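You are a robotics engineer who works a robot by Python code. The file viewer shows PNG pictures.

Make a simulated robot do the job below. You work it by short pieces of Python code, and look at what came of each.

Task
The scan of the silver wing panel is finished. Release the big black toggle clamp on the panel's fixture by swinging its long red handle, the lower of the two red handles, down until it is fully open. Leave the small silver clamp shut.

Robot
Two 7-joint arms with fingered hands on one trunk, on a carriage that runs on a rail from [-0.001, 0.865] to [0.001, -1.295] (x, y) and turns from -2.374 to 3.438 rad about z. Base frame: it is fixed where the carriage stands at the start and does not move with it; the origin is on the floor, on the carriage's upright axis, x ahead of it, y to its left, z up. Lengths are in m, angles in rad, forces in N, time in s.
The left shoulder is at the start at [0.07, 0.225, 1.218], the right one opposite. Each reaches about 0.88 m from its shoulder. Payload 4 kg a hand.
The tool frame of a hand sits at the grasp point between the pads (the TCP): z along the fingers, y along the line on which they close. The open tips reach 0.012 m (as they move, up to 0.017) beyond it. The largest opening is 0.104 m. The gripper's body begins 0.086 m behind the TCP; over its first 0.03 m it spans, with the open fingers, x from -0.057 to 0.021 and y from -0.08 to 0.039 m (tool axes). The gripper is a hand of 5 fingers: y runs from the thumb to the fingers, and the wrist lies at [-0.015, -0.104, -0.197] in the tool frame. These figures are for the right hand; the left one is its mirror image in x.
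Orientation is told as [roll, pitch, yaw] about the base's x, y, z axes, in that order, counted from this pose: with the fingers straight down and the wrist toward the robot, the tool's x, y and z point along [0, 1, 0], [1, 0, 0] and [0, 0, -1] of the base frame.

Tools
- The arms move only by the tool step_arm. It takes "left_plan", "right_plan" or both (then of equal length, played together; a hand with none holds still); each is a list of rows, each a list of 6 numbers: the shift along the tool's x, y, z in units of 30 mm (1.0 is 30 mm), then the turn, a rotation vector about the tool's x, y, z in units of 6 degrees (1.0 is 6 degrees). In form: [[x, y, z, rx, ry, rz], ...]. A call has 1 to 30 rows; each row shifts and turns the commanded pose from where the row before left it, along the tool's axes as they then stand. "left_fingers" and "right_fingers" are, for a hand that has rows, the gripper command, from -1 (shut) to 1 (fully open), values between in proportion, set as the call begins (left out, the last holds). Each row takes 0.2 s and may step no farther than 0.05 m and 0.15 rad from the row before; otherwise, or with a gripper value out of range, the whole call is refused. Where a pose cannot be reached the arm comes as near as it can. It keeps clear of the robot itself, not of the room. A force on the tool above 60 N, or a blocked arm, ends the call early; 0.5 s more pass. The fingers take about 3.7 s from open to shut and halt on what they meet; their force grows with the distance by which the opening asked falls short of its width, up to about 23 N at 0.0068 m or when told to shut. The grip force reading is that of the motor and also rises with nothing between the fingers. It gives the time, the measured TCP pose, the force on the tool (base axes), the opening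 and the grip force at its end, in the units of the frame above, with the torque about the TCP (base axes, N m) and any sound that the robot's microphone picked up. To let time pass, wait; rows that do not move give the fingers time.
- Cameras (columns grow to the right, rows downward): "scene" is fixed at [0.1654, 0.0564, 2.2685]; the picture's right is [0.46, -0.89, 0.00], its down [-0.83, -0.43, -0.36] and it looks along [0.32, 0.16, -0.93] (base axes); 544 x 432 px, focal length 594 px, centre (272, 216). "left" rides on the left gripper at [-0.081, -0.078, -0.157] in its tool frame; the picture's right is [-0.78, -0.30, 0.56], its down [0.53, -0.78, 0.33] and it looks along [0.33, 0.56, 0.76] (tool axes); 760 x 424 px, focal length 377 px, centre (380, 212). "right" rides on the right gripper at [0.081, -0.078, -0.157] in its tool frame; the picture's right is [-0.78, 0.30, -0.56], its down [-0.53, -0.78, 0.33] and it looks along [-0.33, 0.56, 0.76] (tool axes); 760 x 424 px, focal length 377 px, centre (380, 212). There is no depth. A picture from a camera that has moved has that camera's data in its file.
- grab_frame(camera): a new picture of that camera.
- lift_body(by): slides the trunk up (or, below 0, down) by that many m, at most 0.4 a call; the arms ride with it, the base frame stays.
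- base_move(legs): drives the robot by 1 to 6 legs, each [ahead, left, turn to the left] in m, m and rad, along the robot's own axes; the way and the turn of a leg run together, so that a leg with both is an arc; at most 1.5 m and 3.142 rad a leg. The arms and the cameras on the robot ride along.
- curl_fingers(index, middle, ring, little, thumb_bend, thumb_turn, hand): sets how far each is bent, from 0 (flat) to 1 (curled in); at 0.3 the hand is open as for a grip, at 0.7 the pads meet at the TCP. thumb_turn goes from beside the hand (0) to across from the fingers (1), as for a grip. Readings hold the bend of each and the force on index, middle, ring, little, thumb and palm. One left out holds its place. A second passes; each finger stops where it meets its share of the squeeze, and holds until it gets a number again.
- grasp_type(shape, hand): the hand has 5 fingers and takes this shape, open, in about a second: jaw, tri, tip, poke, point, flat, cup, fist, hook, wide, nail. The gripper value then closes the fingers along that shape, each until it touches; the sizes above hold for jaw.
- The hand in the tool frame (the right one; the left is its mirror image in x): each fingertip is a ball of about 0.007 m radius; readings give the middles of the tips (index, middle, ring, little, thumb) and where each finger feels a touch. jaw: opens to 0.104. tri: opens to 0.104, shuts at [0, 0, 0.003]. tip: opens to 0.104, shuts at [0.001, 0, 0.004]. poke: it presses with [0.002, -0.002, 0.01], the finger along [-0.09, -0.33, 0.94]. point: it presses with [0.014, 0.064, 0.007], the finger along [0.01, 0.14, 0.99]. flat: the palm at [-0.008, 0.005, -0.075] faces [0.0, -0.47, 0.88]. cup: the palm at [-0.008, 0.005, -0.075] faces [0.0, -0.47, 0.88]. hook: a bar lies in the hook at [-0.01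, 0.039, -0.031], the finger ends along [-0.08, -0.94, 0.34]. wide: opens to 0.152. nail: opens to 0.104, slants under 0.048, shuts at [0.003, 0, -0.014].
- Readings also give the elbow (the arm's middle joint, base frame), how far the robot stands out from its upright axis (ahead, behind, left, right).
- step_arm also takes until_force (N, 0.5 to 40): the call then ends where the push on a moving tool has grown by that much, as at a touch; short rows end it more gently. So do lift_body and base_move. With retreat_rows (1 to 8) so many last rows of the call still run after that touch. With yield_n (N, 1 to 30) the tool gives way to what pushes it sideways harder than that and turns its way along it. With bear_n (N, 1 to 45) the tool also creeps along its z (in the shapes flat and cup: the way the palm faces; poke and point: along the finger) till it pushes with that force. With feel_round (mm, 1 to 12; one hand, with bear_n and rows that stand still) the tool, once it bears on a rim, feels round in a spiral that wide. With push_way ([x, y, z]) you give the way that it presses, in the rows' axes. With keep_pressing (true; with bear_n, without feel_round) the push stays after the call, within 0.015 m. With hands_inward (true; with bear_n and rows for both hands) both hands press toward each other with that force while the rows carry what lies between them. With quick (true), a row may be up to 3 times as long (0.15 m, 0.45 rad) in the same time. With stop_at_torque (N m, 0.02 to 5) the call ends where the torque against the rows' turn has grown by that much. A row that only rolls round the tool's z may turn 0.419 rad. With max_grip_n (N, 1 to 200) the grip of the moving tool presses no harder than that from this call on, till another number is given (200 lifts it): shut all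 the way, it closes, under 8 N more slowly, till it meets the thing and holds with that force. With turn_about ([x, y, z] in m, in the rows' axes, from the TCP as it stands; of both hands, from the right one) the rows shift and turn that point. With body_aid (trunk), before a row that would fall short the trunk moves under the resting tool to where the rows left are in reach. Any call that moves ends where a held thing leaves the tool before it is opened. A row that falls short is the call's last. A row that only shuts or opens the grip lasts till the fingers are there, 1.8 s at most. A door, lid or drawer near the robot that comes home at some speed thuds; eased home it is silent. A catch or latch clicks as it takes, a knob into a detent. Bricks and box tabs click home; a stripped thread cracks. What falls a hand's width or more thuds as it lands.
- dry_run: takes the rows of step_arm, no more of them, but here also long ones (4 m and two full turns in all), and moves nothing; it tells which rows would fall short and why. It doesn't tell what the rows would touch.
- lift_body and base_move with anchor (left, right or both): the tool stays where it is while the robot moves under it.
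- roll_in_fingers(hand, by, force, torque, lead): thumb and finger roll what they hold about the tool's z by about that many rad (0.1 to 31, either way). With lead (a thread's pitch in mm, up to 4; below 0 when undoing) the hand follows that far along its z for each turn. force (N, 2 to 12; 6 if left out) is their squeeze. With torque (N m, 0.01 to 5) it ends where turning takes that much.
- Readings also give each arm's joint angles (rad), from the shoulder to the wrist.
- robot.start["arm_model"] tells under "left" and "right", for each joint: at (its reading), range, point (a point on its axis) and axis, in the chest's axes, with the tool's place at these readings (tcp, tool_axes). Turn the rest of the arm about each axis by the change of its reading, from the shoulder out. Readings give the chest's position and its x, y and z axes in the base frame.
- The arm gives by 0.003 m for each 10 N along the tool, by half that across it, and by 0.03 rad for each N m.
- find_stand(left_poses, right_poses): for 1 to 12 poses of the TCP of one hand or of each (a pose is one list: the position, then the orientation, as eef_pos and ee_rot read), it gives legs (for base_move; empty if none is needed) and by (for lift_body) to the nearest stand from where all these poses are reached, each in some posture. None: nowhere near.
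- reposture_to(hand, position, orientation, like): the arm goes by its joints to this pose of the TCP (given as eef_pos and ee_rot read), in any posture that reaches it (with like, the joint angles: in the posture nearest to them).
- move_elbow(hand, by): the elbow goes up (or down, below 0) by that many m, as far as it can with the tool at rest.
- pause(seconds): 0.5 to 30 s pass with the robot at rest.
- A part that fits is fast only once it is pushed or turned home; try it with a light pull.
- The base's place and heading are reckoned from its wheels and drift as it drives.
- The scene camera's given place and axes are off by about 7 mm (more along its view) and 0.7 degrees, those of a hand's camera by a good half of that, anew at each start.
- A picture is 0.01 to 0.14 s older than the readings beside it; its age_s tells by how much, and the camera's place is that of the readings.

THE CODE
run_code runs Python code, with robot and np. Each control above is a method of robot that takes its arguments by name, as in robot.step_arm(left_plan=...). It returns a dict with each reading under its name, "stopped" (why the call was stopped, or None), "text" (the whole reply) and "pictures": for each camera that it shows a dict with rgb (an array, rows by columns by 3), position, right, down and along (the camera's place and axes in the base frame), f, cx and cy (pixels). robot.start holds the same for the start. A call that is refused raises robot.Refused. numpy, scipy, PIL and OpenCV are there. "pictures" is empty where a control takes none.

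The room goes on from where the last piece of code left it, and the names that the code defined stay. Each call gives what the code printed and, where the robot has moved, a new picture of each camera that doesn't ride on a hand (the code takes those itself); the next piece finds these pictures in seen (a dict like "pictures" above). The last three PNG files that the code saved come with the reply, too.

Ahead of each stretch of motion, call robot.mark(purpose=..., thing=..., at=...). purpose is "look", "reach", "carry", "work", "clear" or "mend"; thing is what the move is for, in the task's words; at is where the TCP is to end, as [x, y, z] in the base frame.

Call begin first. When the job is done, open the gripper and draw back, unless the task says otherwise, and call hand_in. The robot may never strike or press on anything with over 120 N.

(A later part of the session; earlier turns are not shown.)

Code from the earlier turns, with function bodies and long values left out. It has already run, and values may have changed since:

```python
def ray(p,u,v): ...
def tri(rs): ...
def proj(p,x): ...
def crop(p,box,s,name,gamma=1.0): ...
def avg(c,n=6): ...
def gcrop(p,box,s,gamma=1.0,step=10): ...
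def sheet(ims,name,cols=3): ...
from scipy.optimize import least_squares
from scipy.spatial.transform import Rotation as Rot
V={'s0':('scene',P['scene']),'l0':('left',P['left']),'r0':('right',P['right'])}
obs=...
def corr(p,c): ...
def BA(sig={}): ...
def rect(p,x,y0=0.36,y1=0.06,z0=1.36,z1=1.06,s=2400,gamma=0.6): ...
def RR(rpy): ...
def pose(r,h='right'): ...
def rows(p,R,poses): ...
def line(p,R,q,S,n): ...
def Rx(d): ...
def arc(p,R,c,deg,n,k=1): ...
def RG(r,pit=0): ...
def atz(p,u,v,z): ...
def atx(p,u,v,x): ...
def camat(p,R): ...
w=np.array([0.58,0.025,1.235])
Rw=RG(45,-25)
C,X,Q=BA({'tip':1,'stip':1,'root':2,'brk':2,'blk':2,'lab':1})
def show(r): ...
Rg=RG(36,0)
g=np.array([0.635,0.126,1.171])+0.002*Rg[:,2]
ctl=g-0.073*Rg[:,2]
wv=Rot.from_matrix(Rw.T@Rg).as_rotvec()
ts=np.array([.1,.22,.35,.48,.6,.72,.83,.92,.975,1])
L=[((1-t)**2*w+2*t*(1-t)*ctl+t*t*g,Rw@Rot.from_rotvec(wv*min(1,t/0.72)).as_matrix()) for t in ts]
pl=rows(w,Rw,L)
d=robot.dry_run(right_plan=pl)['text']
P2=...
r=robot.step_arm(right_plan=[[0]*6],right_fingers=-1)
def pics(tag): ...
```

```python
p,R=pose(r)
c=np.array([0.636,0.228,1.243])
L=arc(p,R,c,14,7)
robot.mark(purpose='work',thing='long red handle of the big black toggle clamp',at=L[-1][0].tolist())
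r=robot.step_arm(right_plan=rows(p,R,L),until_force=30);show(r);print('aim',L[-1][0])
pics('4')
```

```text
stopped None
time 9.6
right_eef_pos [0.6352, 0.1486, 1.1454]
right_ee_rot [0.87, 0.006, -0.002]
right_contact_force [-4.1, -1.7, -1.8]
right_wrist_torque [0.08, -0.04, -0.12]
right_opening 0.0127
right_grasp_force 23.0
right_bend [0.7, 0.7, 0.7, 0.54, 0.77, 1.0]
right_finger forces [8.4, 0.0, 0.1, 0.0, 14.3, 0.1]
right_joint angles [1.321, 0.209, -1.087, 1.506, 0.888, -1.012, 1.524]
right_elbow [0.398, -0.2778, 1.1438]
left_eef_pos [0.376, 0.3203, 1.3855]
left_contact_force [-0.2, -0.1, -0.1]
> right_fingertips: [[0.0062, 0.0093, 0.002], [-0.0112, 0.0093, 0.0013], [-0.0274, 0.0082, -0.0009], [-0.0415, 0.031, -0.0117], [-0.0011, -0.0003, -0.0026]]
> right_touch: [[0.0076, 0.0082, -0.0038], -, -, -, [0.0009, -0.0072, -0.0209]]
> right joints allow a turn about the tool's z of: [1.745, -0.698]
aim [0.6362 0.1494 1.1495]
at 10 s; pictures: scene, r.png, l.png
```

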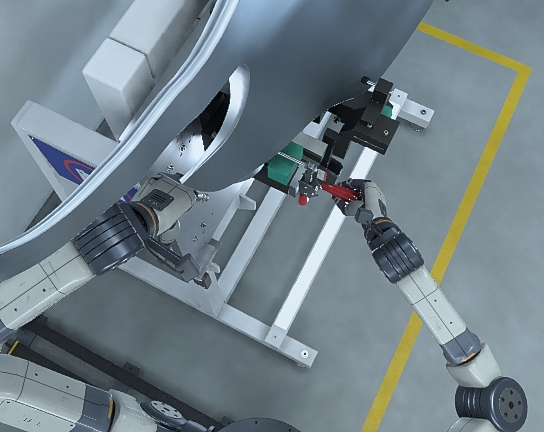

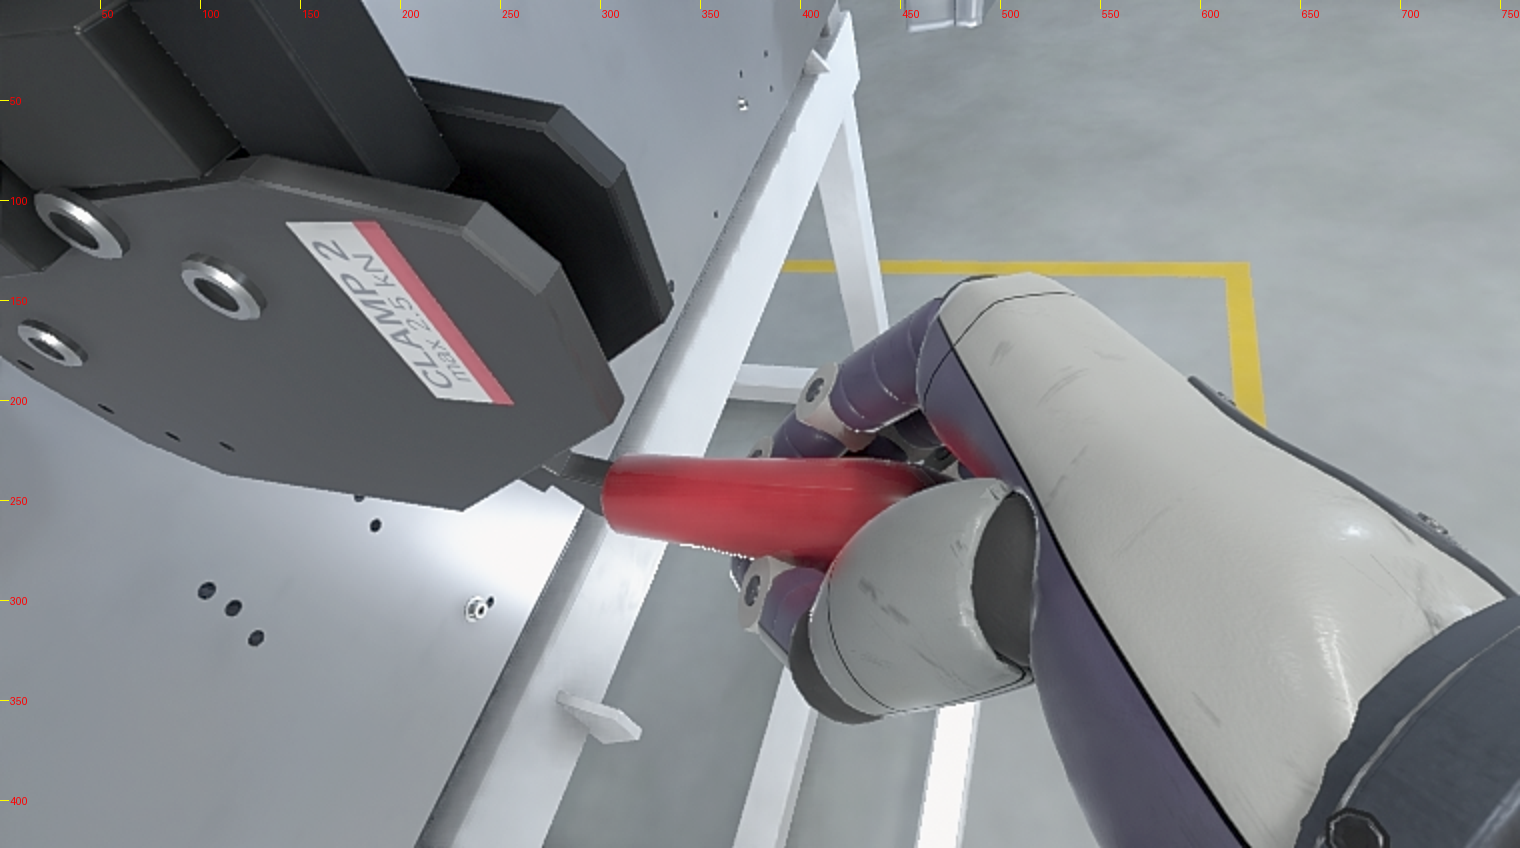

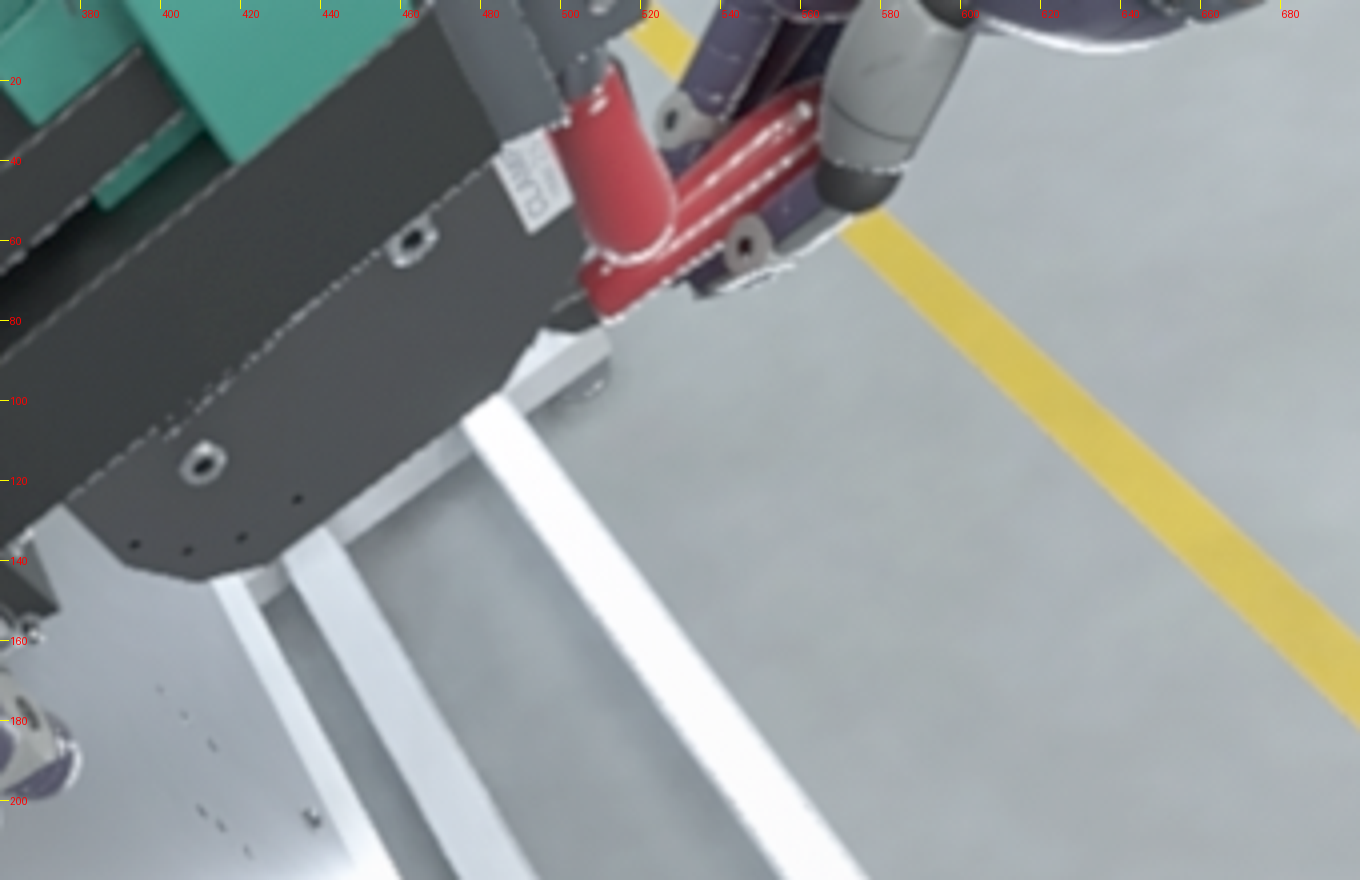

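```python
p,R=pose(r)
tip=np.array([0.638,0.1041,1.1702]);print('tip in tool',R.T@(tip-p))
R1=RG(43,0);p1=tip-R1@np.array([-0.008,0.005,-0.0615])
c=np.array([0.636,0.265,1.236])
L=line(p,R,p1,R1,3)+arc(p1,R1,c,11,7,0.5)
print(p1,camat(p1,R1)['position'],camat(*L[-1])['position'])
robot.mark(purpose='work',thing='long red handle of the big black toggle clamp',at=L[-1][0].tolist())
r=robot.step_arm(right_plan=rows(p,R,L),until_force=40);show(r);print('aim',L[-1][0])
pics('5')
```

```text
tip in tool [-0.0097  0.0027 -0.05  ]
[0.633  0.1519 1.1307] [0.5552 0.1039 1.3008] [0.5552 0.11   1.2758]
stopped stopped in row 5 (right hand): the held thing left the tool; the commanded pose is now the measured one
time 10.9
right_eef_pos [0.6333, 0.1569, 1.1288]
right_ee_rot [0.776, -0.006, -0.003]
right_contact_force [0.5, -0.8, 1.3]
right_wrist_torque [-0.02, 0.03, -0.03]
right_opening 0.0021
right_grasp_force 0.0
right_bend [0.68, 0.69, 0.7, 0.59, 0.72, 1.0]
right_finger forces [0.5, 0.1, 0.0, 0.0, 0.1, 0.6]
right_joint angles [1.351, 0.18, -1.145, 1.478, 0.867, -1.051, 1.517]
right_elbow [0.4039, -0.2662, 1.151]
left_eef_pos [0.3752, 0.3197, 1.3868]
left_contact_force [0.9, 0.0, 0.2]
> right_fingertips: [[0.0054, 0.0092, 0.0039], [-0.0108, 0.0098, 0.0027], [-0.0273, 0.0062, -0.0005], [-0.0431, 0.0241, -0.011], [-0.0011, 0.0006, 0.0003]]
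> right_touch: [[0.0092, 0.0186, -0.042], -, -, -, -]
> right joints allow a turn about the tool's z of: [1.571, -0.698]
> stopped in row 5 (right hand): the held thing left the tool; the commanded pose is now the measured one
aim [0.633  0.1741 1.111 ]
at 11 s; pictures: scene, r.png, l.png
```

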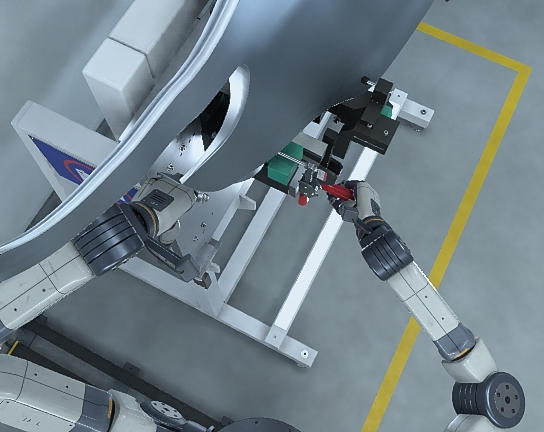

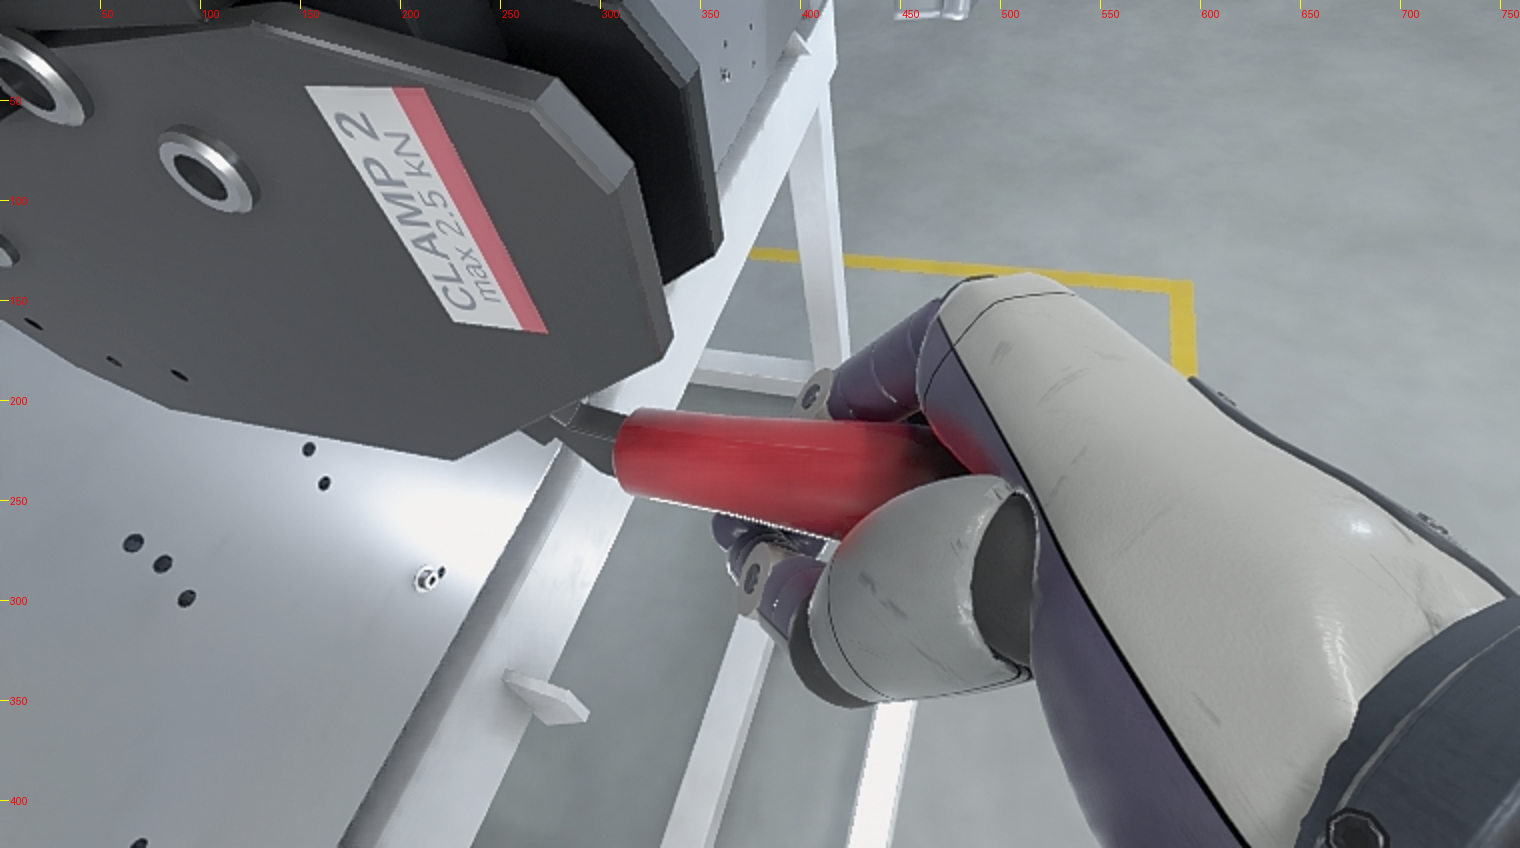

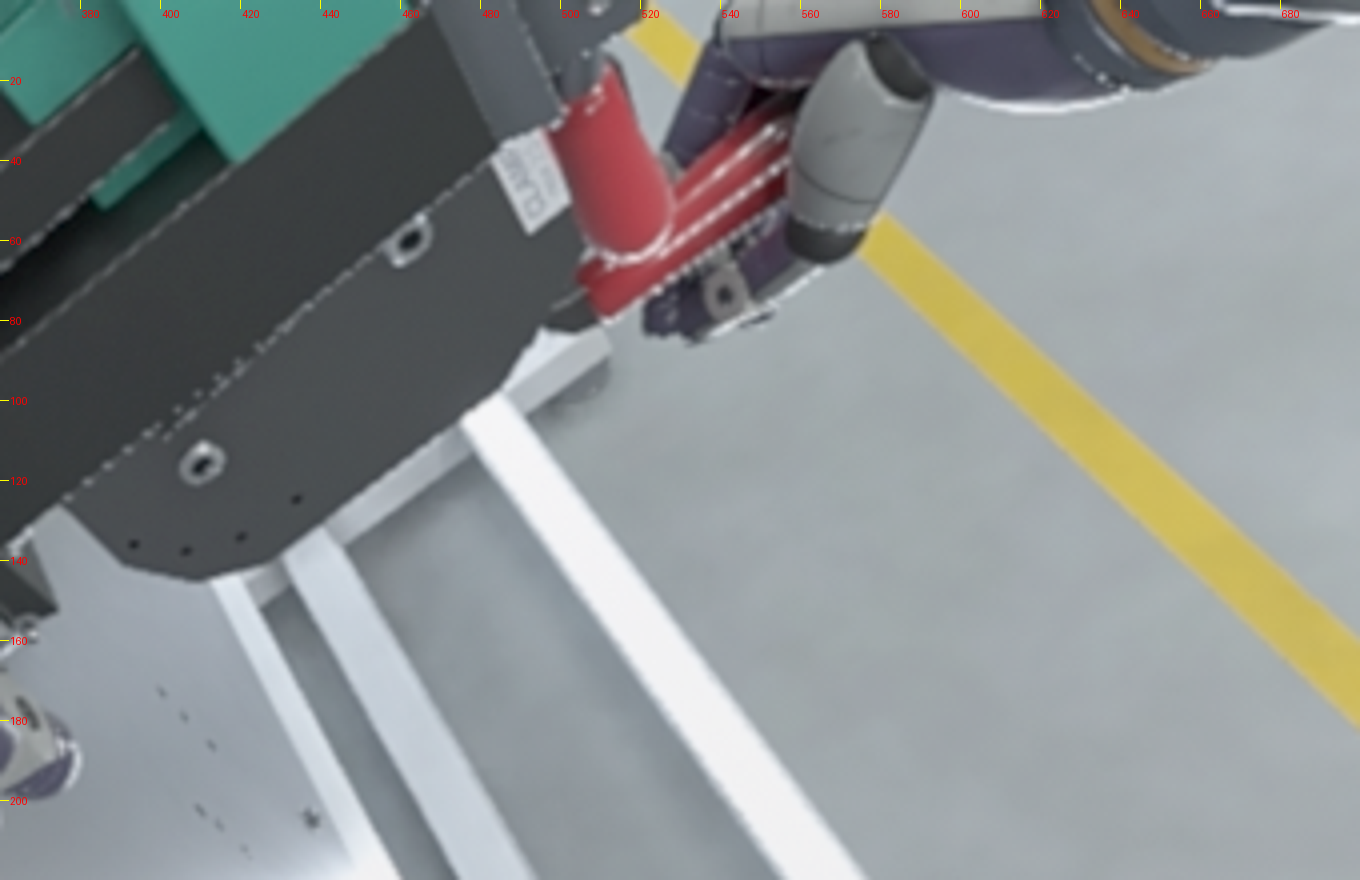

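```python
p,R=pose(r)
print('tip in tool',R.T@(tip-p))
def arc2(p,R,tip,c,deg,n,k):
    t=R.T@(tip-p);out=[]
    for a in np.linspace(0,deg,n+1)[1:]:
        S=Rx(a*k)@R;out.append((c+Rx(a)@(tip-c)-S@t,S))
    return out
c=np.array([0.636,0.275,1.234])
L=arc2(p,R,tip,c,12,9,0.3)
robot.mark(purpose='work',thing='long red handle of the big black toggle clamp',at=L[-1][0].tolist())
r=robot.step_arm(right_plan=rows(p,R,L),until_force=40);show(r);print('aim',L[-1][0])
pics('6')
```

```text
tip in tool [-0.0087  0.0051 -0.0665]
stopped None
time 13.3
right_eef_pos [0.6384, 0.1667, 1.0976]
right_ee_rot [0.854, 0.004, -0.002]
right_contact_force [3.7, -12.4, -1.8]
right_wrist_torque [0.71, 0.21, 0.15]
right_opening 0.0
right_grasp_force 7.7
right_bend [0.68, 0.7, 0.71, 0.71, 0.7, 1.0]
right_finger forces [0.0, 0.0, 0.0, 0.0, 0.2, 13.9]
right_joint angles [1.264, 0.162, -1.145, 1.452, 0.808, -0.946, 1.538]
right_elbow [0.3955, -0.2611, 1.1248]
left_eef_pos [0.3761, 0.3156, 1.3861]
left_contact_force [1.3, 0.2, 0.0]
> right_fingertips: [[0.0078, 0.0067, 0.0054], [-0.0112, 0.0056, 0.0038], [-0.0271, 0.0026, 0.0005], [-0.0422, 0.0051, -0.012], [-0.0013, -0.0047, 0.0015]]
> right joints allow a turn about the tool's z of: [1.571, -0.698]
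aim [0.6333 0.1764 1.0981]
at 13 s; pictures: scene, r.png, l.png
```

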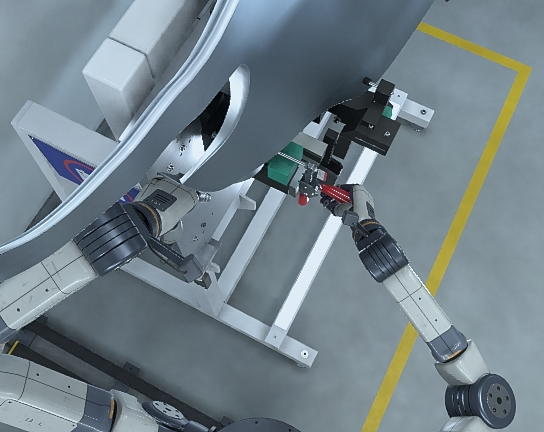

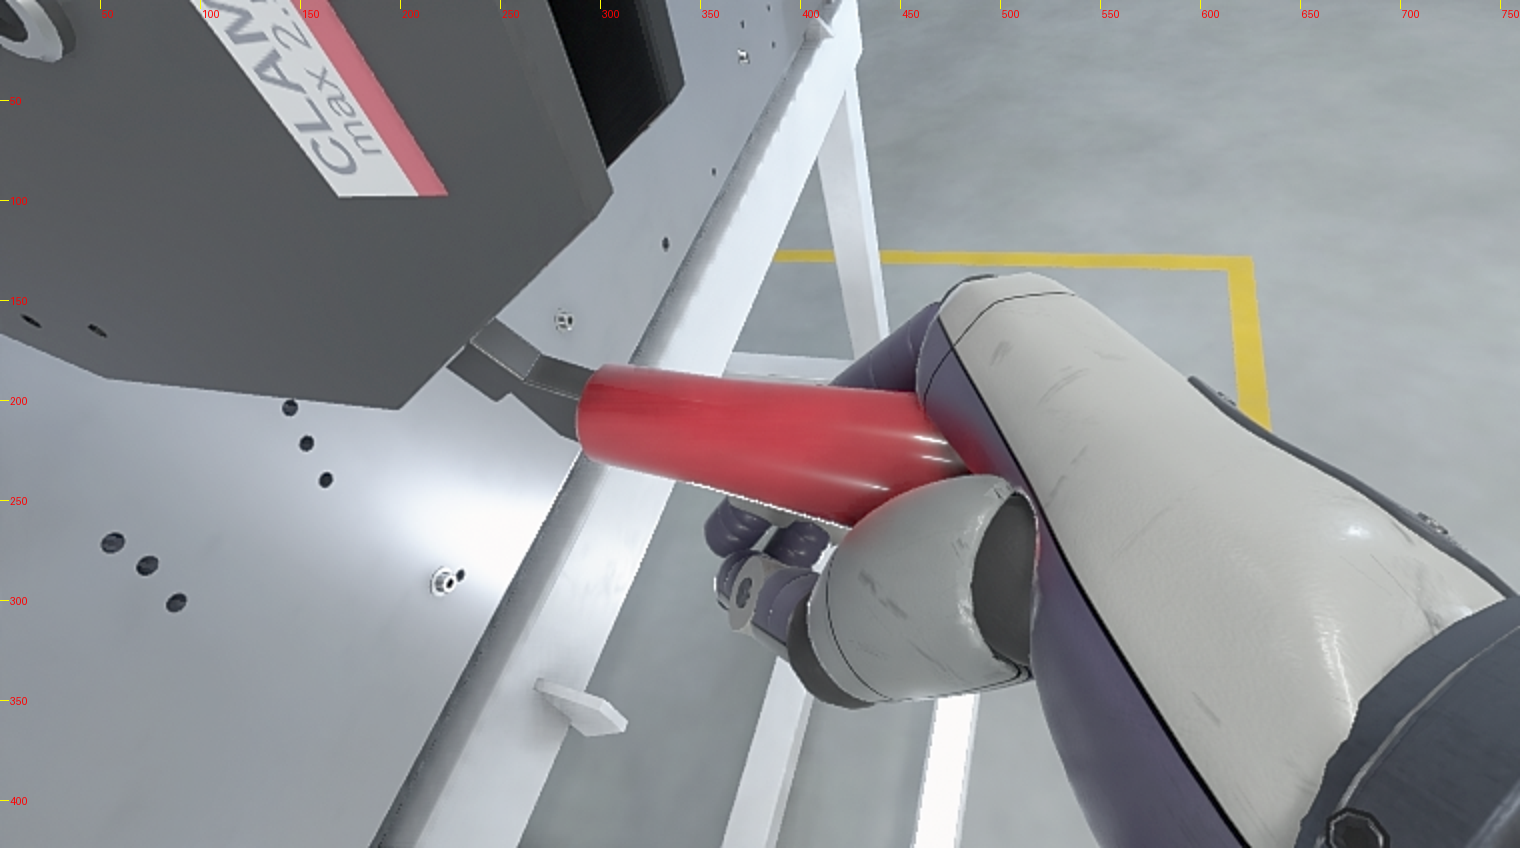

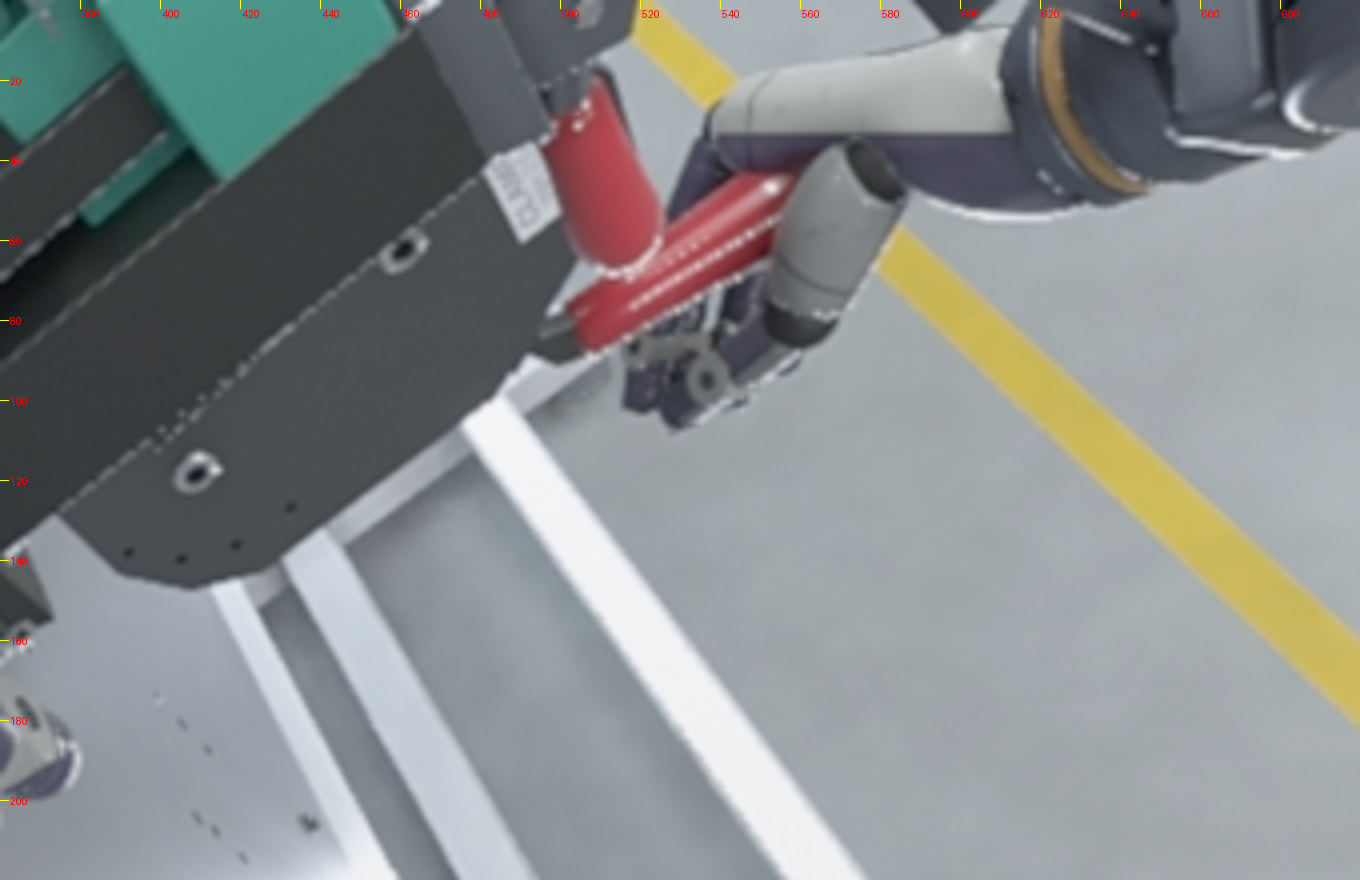

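```python
kw=dict(y0=0.26,y1=0.08,z0=1.25,z1=1.10,s=4000)
sheet([rect(Q['r5'],0.633,**kw),rect(Q['r6'],0.633,**kw),rect(Q['l5'],0.635,**kw),rect(Q['l6'],0.635,**kw)],'sh.png',2)
S6=corr(avg('scene',4),C['scene'])
sheet([gcrop(Q['s0'],(270,60,420,220),5,0.7),gcrop(S6,(270,60,420,220),5,0.7)],'s.png',2)
```

```text
at 13 s; pictures: sh.png, s.png
```

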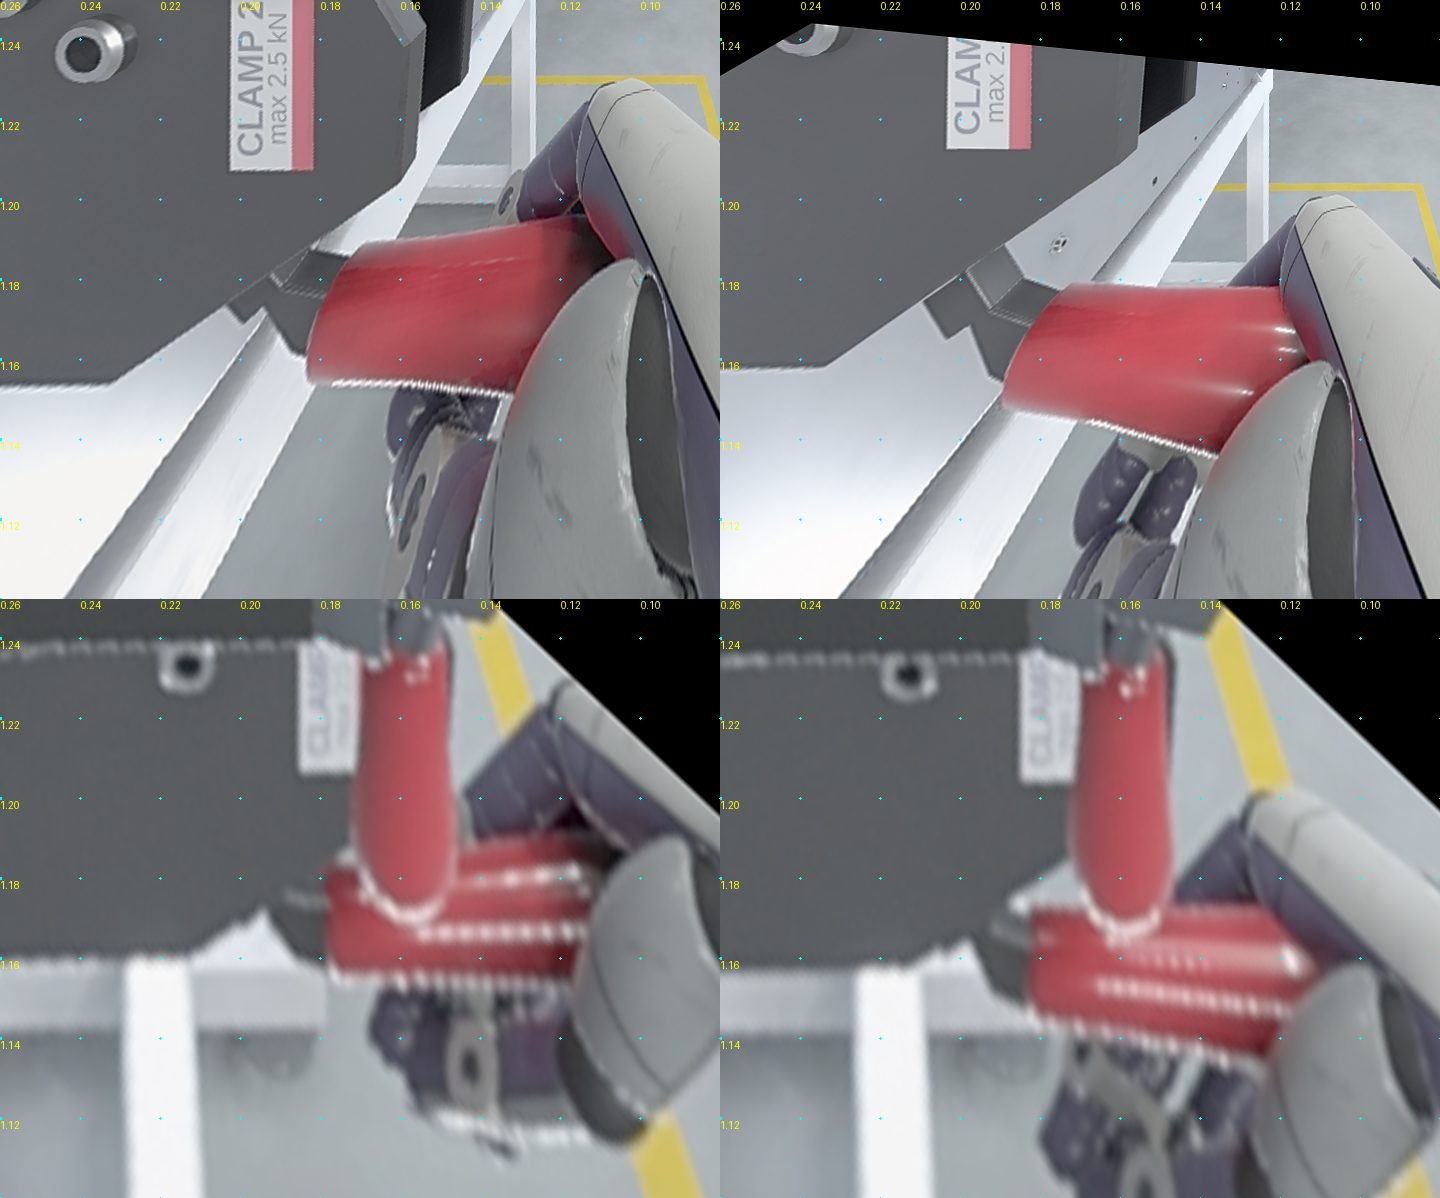

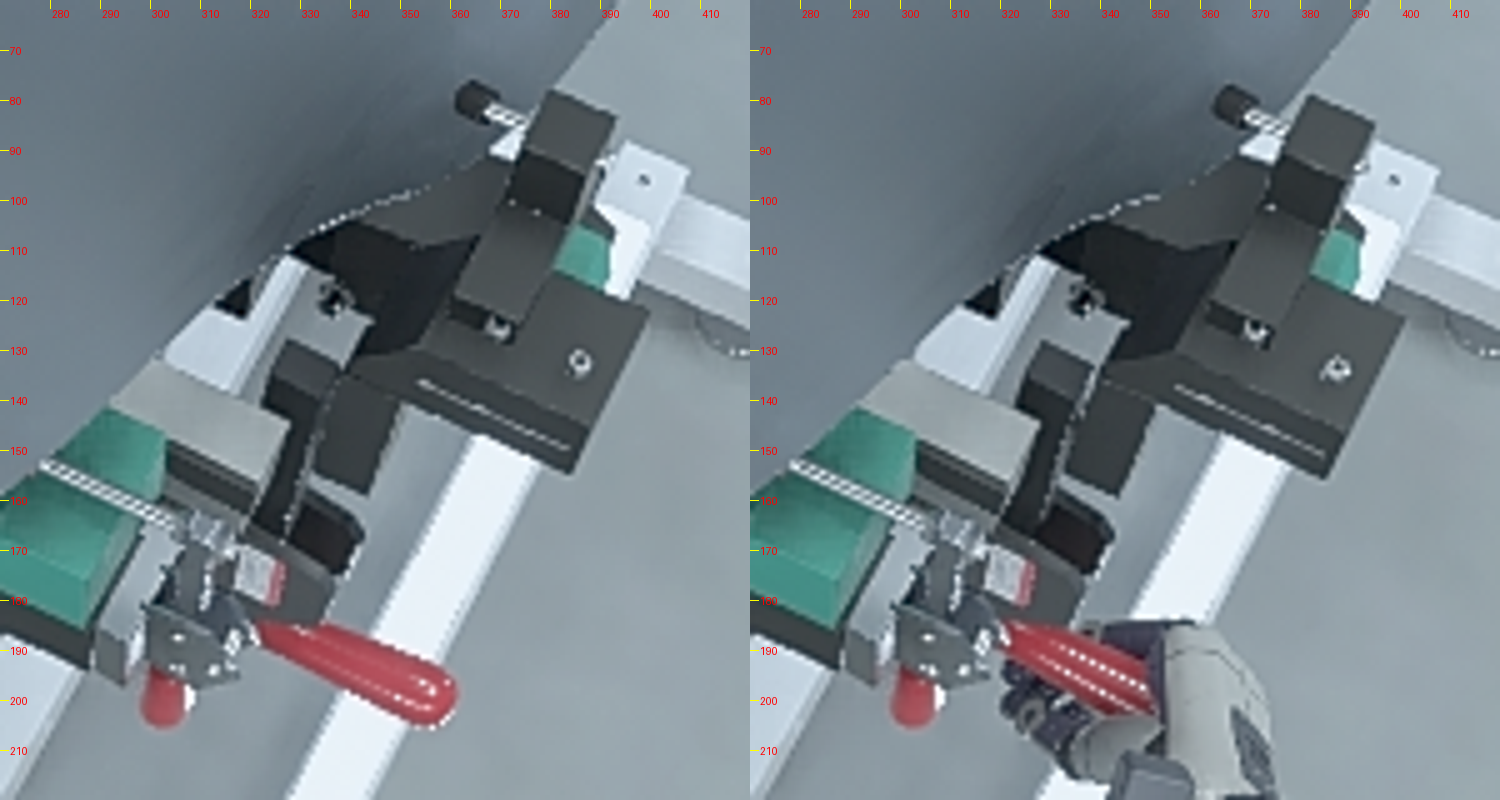

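```python
V['r2']=('right',P2)
st={
'lab':dict(r1=(263,537),r2=(437,441),r4=(436,397),r5=(454,321),r6=(338,197)),
'lab2':dict(r1=(315,534),r2=(516,461),r4=(514,404),r5=(548,333),r6=(448,196)),
'pv':dict(r1=(258,636),r2=(414,516),r4=(462,511),r5=(453,460),r6=(399,409)),
'pv2':dict(r1=(33,647),r2=(140,439),r4=(226,474),r5=(171,409),r6=(106,378)),
'h4':dict(r1=(56,614.6),r2=(158,421),r4=(227,446),r5=(179,375),r6=(97,331)),
'bb':dict(r1=(211,833),r2=(347,562),r4=(478,609),r5=(429,580),r6=(446,583)),
'ha':dict(r1=(99,681),r2=(68,535),r4=(207,591),r5=(133,543),r6=(113,542)),
'hc':dict(r1=(119,741),r2=(115,585),r4=(256,638),r5=(187,598),r6=(176,602)),
'fb':dict(r1=(491,376),r2=(670,73),r4=(742,104),r5=(726,75),r6=(743,57)),
'y1':dict(r4=(1249,263),r5=(1193,281),r6=(1252,257),r2=(1094,295)),
'n0':dict(r1=(319,620),r4=(546,492),r5=(541,446)),
'u0':dict(r4=(557,477),r5=(567,429)),
}
vs=['r1','r2','r4','r5','r6'];ns=list(st)
X0=np.array([X[n] if n in X else tri([ray(Q[v],u/2,w_/2) for v,(u,w_) in st[n].items()])[0] for n in ns])
def res(x):
    D=dict(zip(vs,x[:30].reshape(5,6)));XX=x[30:].reshape(-1,3);o=[]
    q={v:corr(Q[v],D[v]) for v in vs}
    for n,xx in zip(ns,XX):
        for v,uv in st[n].items():o+=list((proj(q[v],xx)-np.array(uv)/2)/0.5)
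        if n in X:o+=list((xx-X[n])/0.002)
    for v in vs:o+=list(D[v][:3]/0.0015)+list(D[v][3:]/0.005)
    return np.array(o)
s=least_squares(res,np.r_[np.zeros(30),X0.ravel()]);print(s.cost)
XS=dict(zip(ns,s.x[30:].reshape(-1,3)));q={v:corr(Q[v],d) for v,d in zip(vs,s.x[:30].reshape(5,6))}
for n in ns:print(n,XS[n])
print(s.x[:30].reshape(5,6))
xs=XS['n0'][0]
A0=np.array([atx(q['r5'],541/2,446/2,xs),atx(q['r5'],567/2,429/2,xs)]);A1=np.array([atx(q['r6'],497/2,401/2,xs),atx(q['r6'],524/2,380/2,xs)])
print(A0,A1)
def redmask(p):
    a=p['rgb'].astype(float);return (a[...,0]>1.6*a[...,1]+8)&(a[...,0]>1.4*a[...,2])
def axis(p,u0,u1):
    m=redmask(p);o=[]
    for u in range(u0,u1):
        vv=np.nonzero(m[170:330,u])[0]+170
        d=ray(p,u+.5,vv.min())[1]+ray(p,u+.5,vv.max()+1)[1];o.append(p['position']+d*(0.636-p['position'][0])/d[0])
    o=np.array(o);k=np.polyfit(o[:,1],o[:,2],1);return np.degrees(np.arctan(k[0])),np.polyval(k,0.15)
a5,a6=axis(q['r5'],330,405),axis(q['r6'],315,410);print(a5,a6,axis(q['r4'],320,360))
th=np.radians(a6[0]-a5[0]);M=np.array([[np.cos(th),-np.sin(th)],[np.sin(th),np.cos(th)]])
for a,b in zip(A0,A1):print('pivot',np.linalg.solve(np.eye(2)-M,b[1:]-M@a[1:]))
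```

```text
6509.070333742496
lab [0.6141 0.1763 1.2306]
lab2 [0.6144 0.1622 1.2303]
pv [0.6165 0.2014 1.1886]
pv2 [0.6189 0.2848 1.1825]
h4 [0.6182 0.2646 1.1986]
bb [0.6739 0.3941 0.9406]
ha [0.5928 0.2694 1.1763]
hc [0.5892 0.2717 1.1557]
fb [1.2325 0.4056 0.9341]
y1 [ 2.0902 -0.2845  0.0004]
n0 [0.6377 0.2041 1.1641]
u0 [0.6251 0.1798 1.1929]
[[ 0.0079 -0.0067 -0.0154 -0.0182  0.0087  0.0172]
 [-0.0041  0.0053  0.0159  0.014   0.006  -0.0166]
 [-0.0057  0.0007  0.0086 -0.      0.005   0.0017]
 [-0.0028 -0.0018  0.0089  0.0011  0.0034 -0.0008]
 [-0.0046 -0.0039  0.001  -0.0031  0.0057  0.0114]]
[[0.6377 0.2037 1.1651]
 [0.6377 0.1937 1.1737]] [[0.6377 0.2099 1.165 ]
 [0.6377 0.199  1.1726]]
(np.float64(-3.2191977618270555), np.float64(1.173701065280847)) (np.float64(7.742454162800624), np.float64(1.1622431969123943)) (np.float64(-4.796200688330525), np.float64(1.1719220886709716))
pivot [0.2073 1.1972]
pivot [0.2024 1.2012]
at 13 s; pictures: none, as the robot has not moved
```

```python
for n in('ha','hc'):st[n].pop('r1',None)
X0=np.array([X[n] if n in X else tri([ray(Q[v],u/2,w_/2) for v,(u,w_) in st[n].items()])[0] for n in ns])
s=least_squares(res,np.r_[np.zeros(30),X0.ravel()]);print(s.cost)
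XS=dict(zip(ns,s.x[30:].reshape(-1,3)));q={v:corr(Q[v],d) for v,d in zip(vs,s.x[:30].reshape(5,6))}
for n in ns:print(n,XS[n])
print(s.x[:30].reshape(5,6))
xs=XS['n0'][0]
A0=np.array([atx(q['r5'],541/2,446/2,xs),atx(q['r5'],567/2,429/2,xs)]);A1=np.array([atx(q['r6'],497/2,401/2,xs),atx(q['r6'],524/2,380/2,xs)])
print(A0,A1)
a5,a6=axis(q['r5'],330,405),axis(q['r6'],315,410);print(a5,a6,axis(q['r4'],320,360))
th=np.radians(a6[0]-a5[0]);M=np.array([[np.cos(th),-np.sin(th)],[np.sin(th),np.cos(th)]])
for a,b in zip(A0,A1):print('pivot',np.linalg.solve(np.eye(2)-M,b[1:]-M@a[1:]))
```

```text
21.9799113521857
lab [0.6222 0.1879 1.2204]
lab2 [0.6225 0.1704 1.2201]
pv [0.6232 0.215  1.1727]
pv2 [0.6229 0.3035 1.1721]
h4 [0.6228 0.2832 1.1889]
bb [0.6664 0.3794 0.9574]
ha [0.607  0.3814 1.1002]
hc [0.6009 0.3817 1.0687]
fb [1.1734 0.3777 0.9692]
y1 [ 2.0886 -0.2859 -0.0003]
n0 [0.6357 0.2017 1.165 ]
u0 [0.6318 0.1876 1.1798]
[[-0.0014 -0.0009  0.0013 -0.      0.0008 -0.0043]
 [ 0.0009  0.0007 -0.0004  0.0013  0.0006  0.0001]
 [-0.0001  0.0006 -0.0003 -0.0021 -0.001   0.0017]
 [ 0.0007  0.0001 -0.0009  0.0011  0.0007  0.0019]
 [ 0.0002  0.0008 -0.0011  0.0043  0.004  -0.0009]]
[[0.6357 0.2026 1.1647]
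 [0.6357 0.1919 1.1737]] [[0.6357 0.2062 1.1615]
 [0.6357 0.1952 1.1692]]
(np.float64(-2.9753127078239805), np.float64(1.170040788306403)) (np.float64(6.683673356319312), np.float64(1.1571954622962046)) (np.float64(-4.983849970333277), np.float64(1.170418357163975))
pivot [0.2232 1.1847]
pivot [0.2202 1.1907]
at 13 s; pictures: none, as the robot has not moved
```

```python
pc,Rcmd=L[-1]
p,R=pose(r)
c=np.array([0.636,0.222,1.188])
tip0=np.array([0.636,0.1041,1.171]);t1=c+Rx(9.3)@(tip0-c);print(t1,R.T@(t1-p))
L=arc2(p+np.array([-0.001,0,0]),RG(48.9),t1,c,39,13,0.45)
# hand the 1 cm of left-over push back over the first rows
off=pc-p
L=[(a+off*max(0,1-(i+1)/3),S) for i,(a,S) in enumerate(L)]
pl=rows(pc,Rcmd,L);print(robot.dry_run(right_plan=pl)['text'][:200])
robot.mark(purpose='work',thing='long red handle of the big black toggle clamp',at=L[-1][0].tolist())
r=robot.step_arm(right_plan=pl,until_force=22);show(r);print('aim',L[-1][0])
pics('7')
```

```text
[0.636  0.1084 1.1522] [ 0.0028 -0.0025 -0.0798]
every row is in reach
right fingertips at the last pose, as now bent (base frame): [[0.644, 0.235, 1.058], [0.643, 0.227, 1.042], [0.641, 0.217, 1.029], [0.643, 0.2, 1.02], [0.633, 0.229, 1.052]]
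stopped None
time 16.8
right_eef_pos [0.6361, 0.2282, 1.0552]
right_ee_rot [1.16, 0.0, 0.004]
right_contact_force [0.4, -0.7, 0.1]
right_wrist_torque [-0.02, 0.01, 0.01]
right_opening 0.0
right_grasp_force 2.8
right_bend [0.7, 0.71, 0.71, 0.71, 0.71, 1.0]
right_finger forces [0.1, 0.0, 0.0, 0.0, 0.0, 0.4]
right_joint angles [1.04, 0.058, -1.101, 1.337, 0.616, -0.592, 1.644]
right_elbow [0.3659, -0.2261, 1.0553]
left_eef_pos [0.3749, 0.3215, 1.3857]
left_contact_force [-0.1, -0.3, 0.2]
> right_fingertips: [[0.0075, 0.0042, 0.0043], [-0.0109, 0.0038, 0.0032], [-0.0271, 0.0026, 0.0005], [-0.0423, 0.0048, -0.0119], [-0.0009, -0.004, 0.0005]]
> right joints allow a turn about the tool's z of: [1.745, -1.571]
aim [0.6374 0.2283 1.0542]
at 18 s; pictures: scene, r.png, l.png
```

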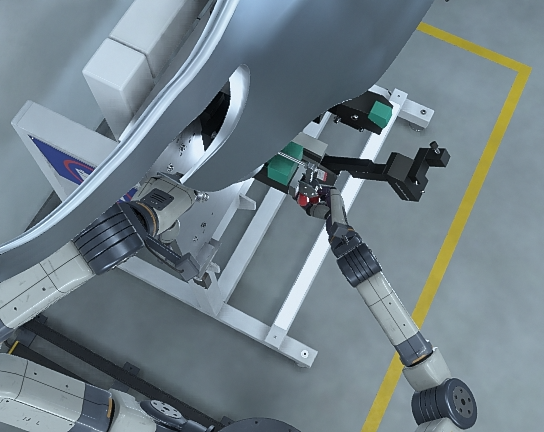

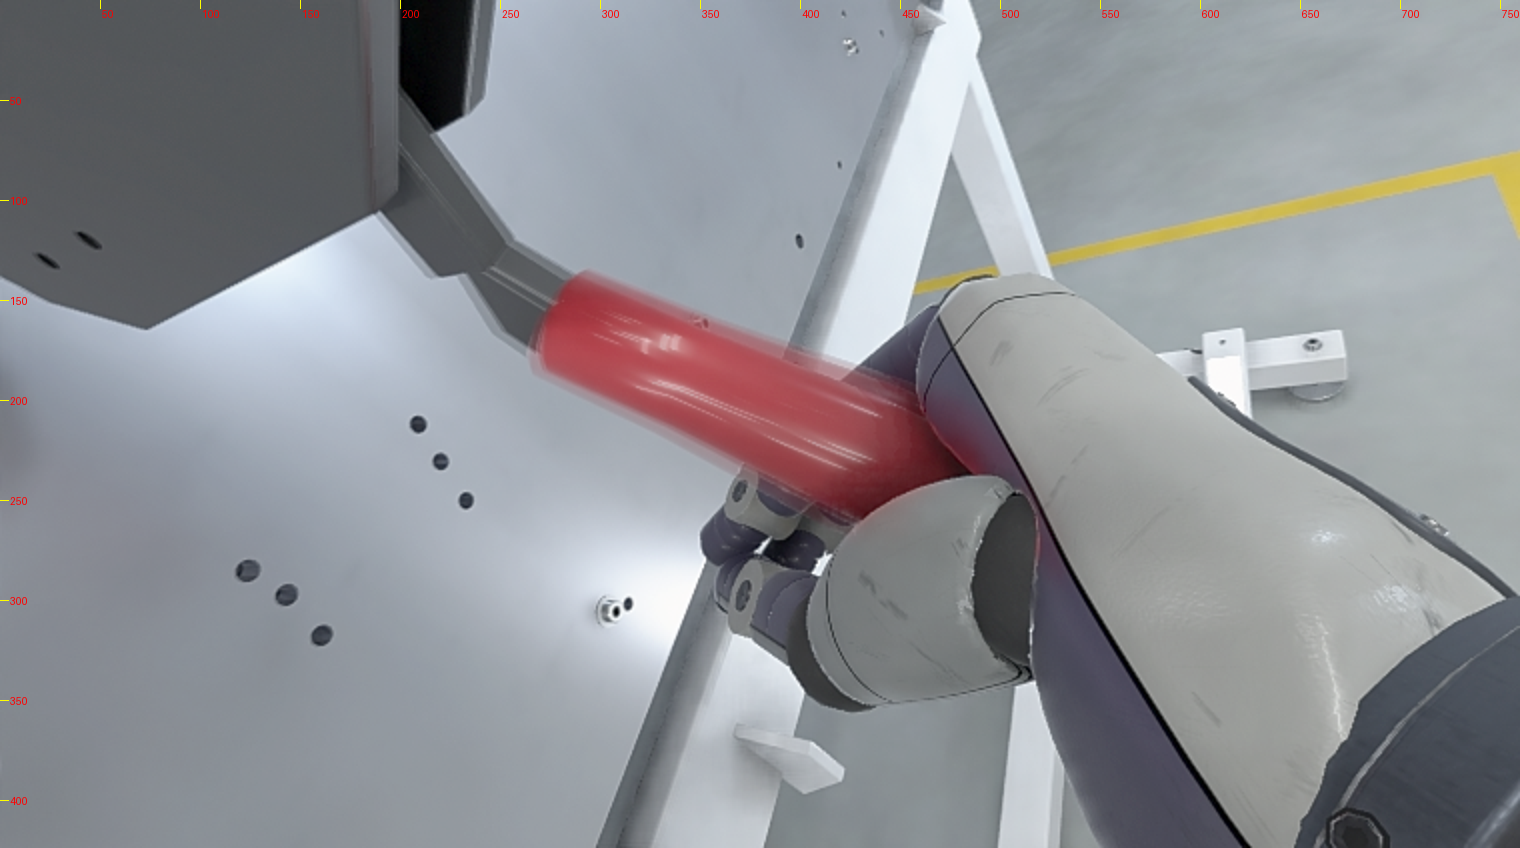

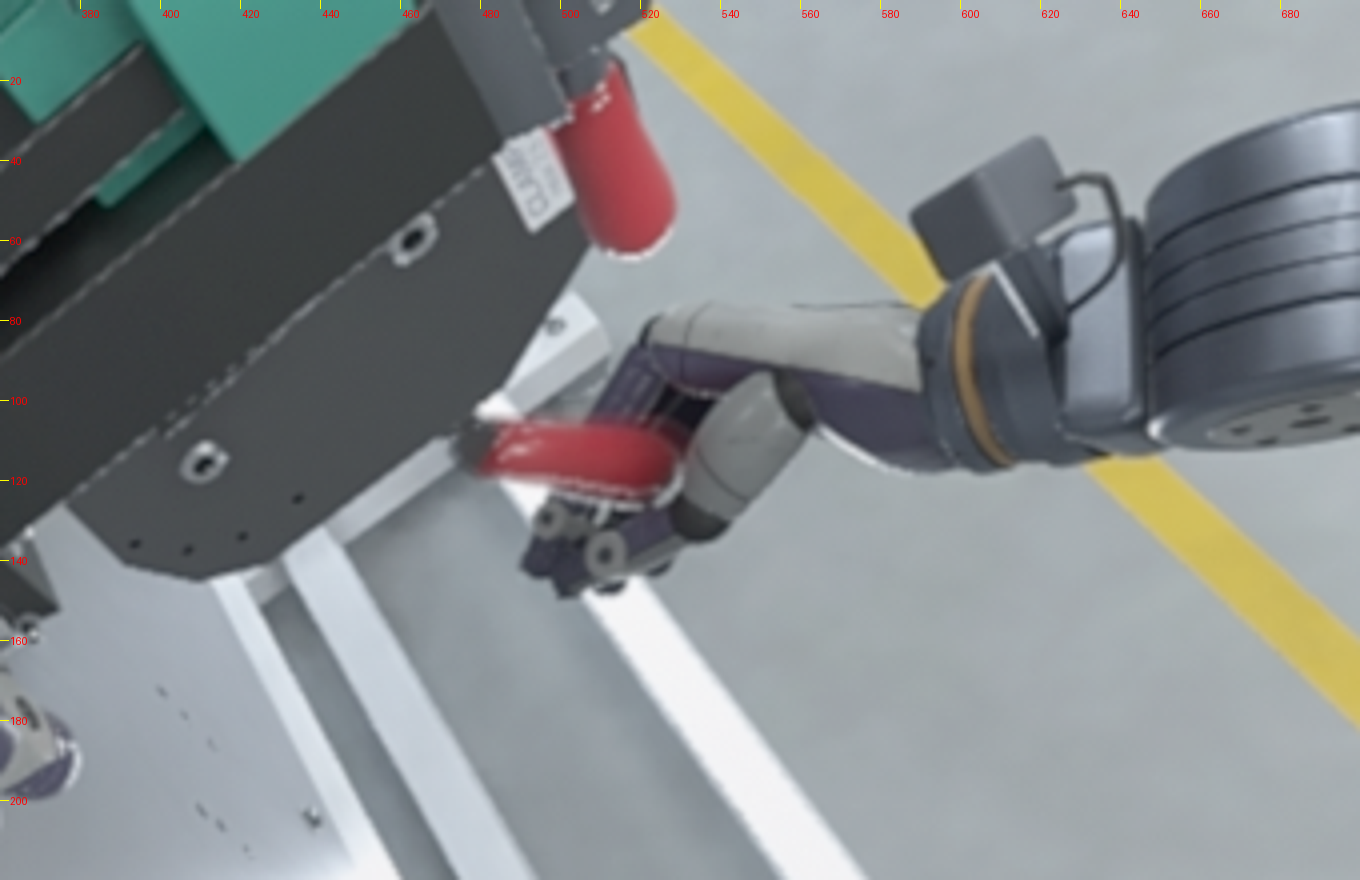

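```python
pics('8')
rr=robot.grab_frame(camera='scene');show(rr)
kw=dict(y0=0.36,y1=0.10,z0=1.26,z1=1.0,s=2800)
sheet([rect(Q['r8'],0.636,**kw),rect(Q['l8'],0.636,**kw)],'sh.png',2)
```

```text
stopped None
time None
right_eef_pos None
right_ee_rot None
right_contact_force None
right_wrist_torque None
right_opening None
right_grasp_force None
right_bend None
right_finger forces None
right_joint angles None
right_elbow None
left_eef_pos None
left_contact_force None
> taken
at 18 s; pictures: r.png, l.png, sh.png
```

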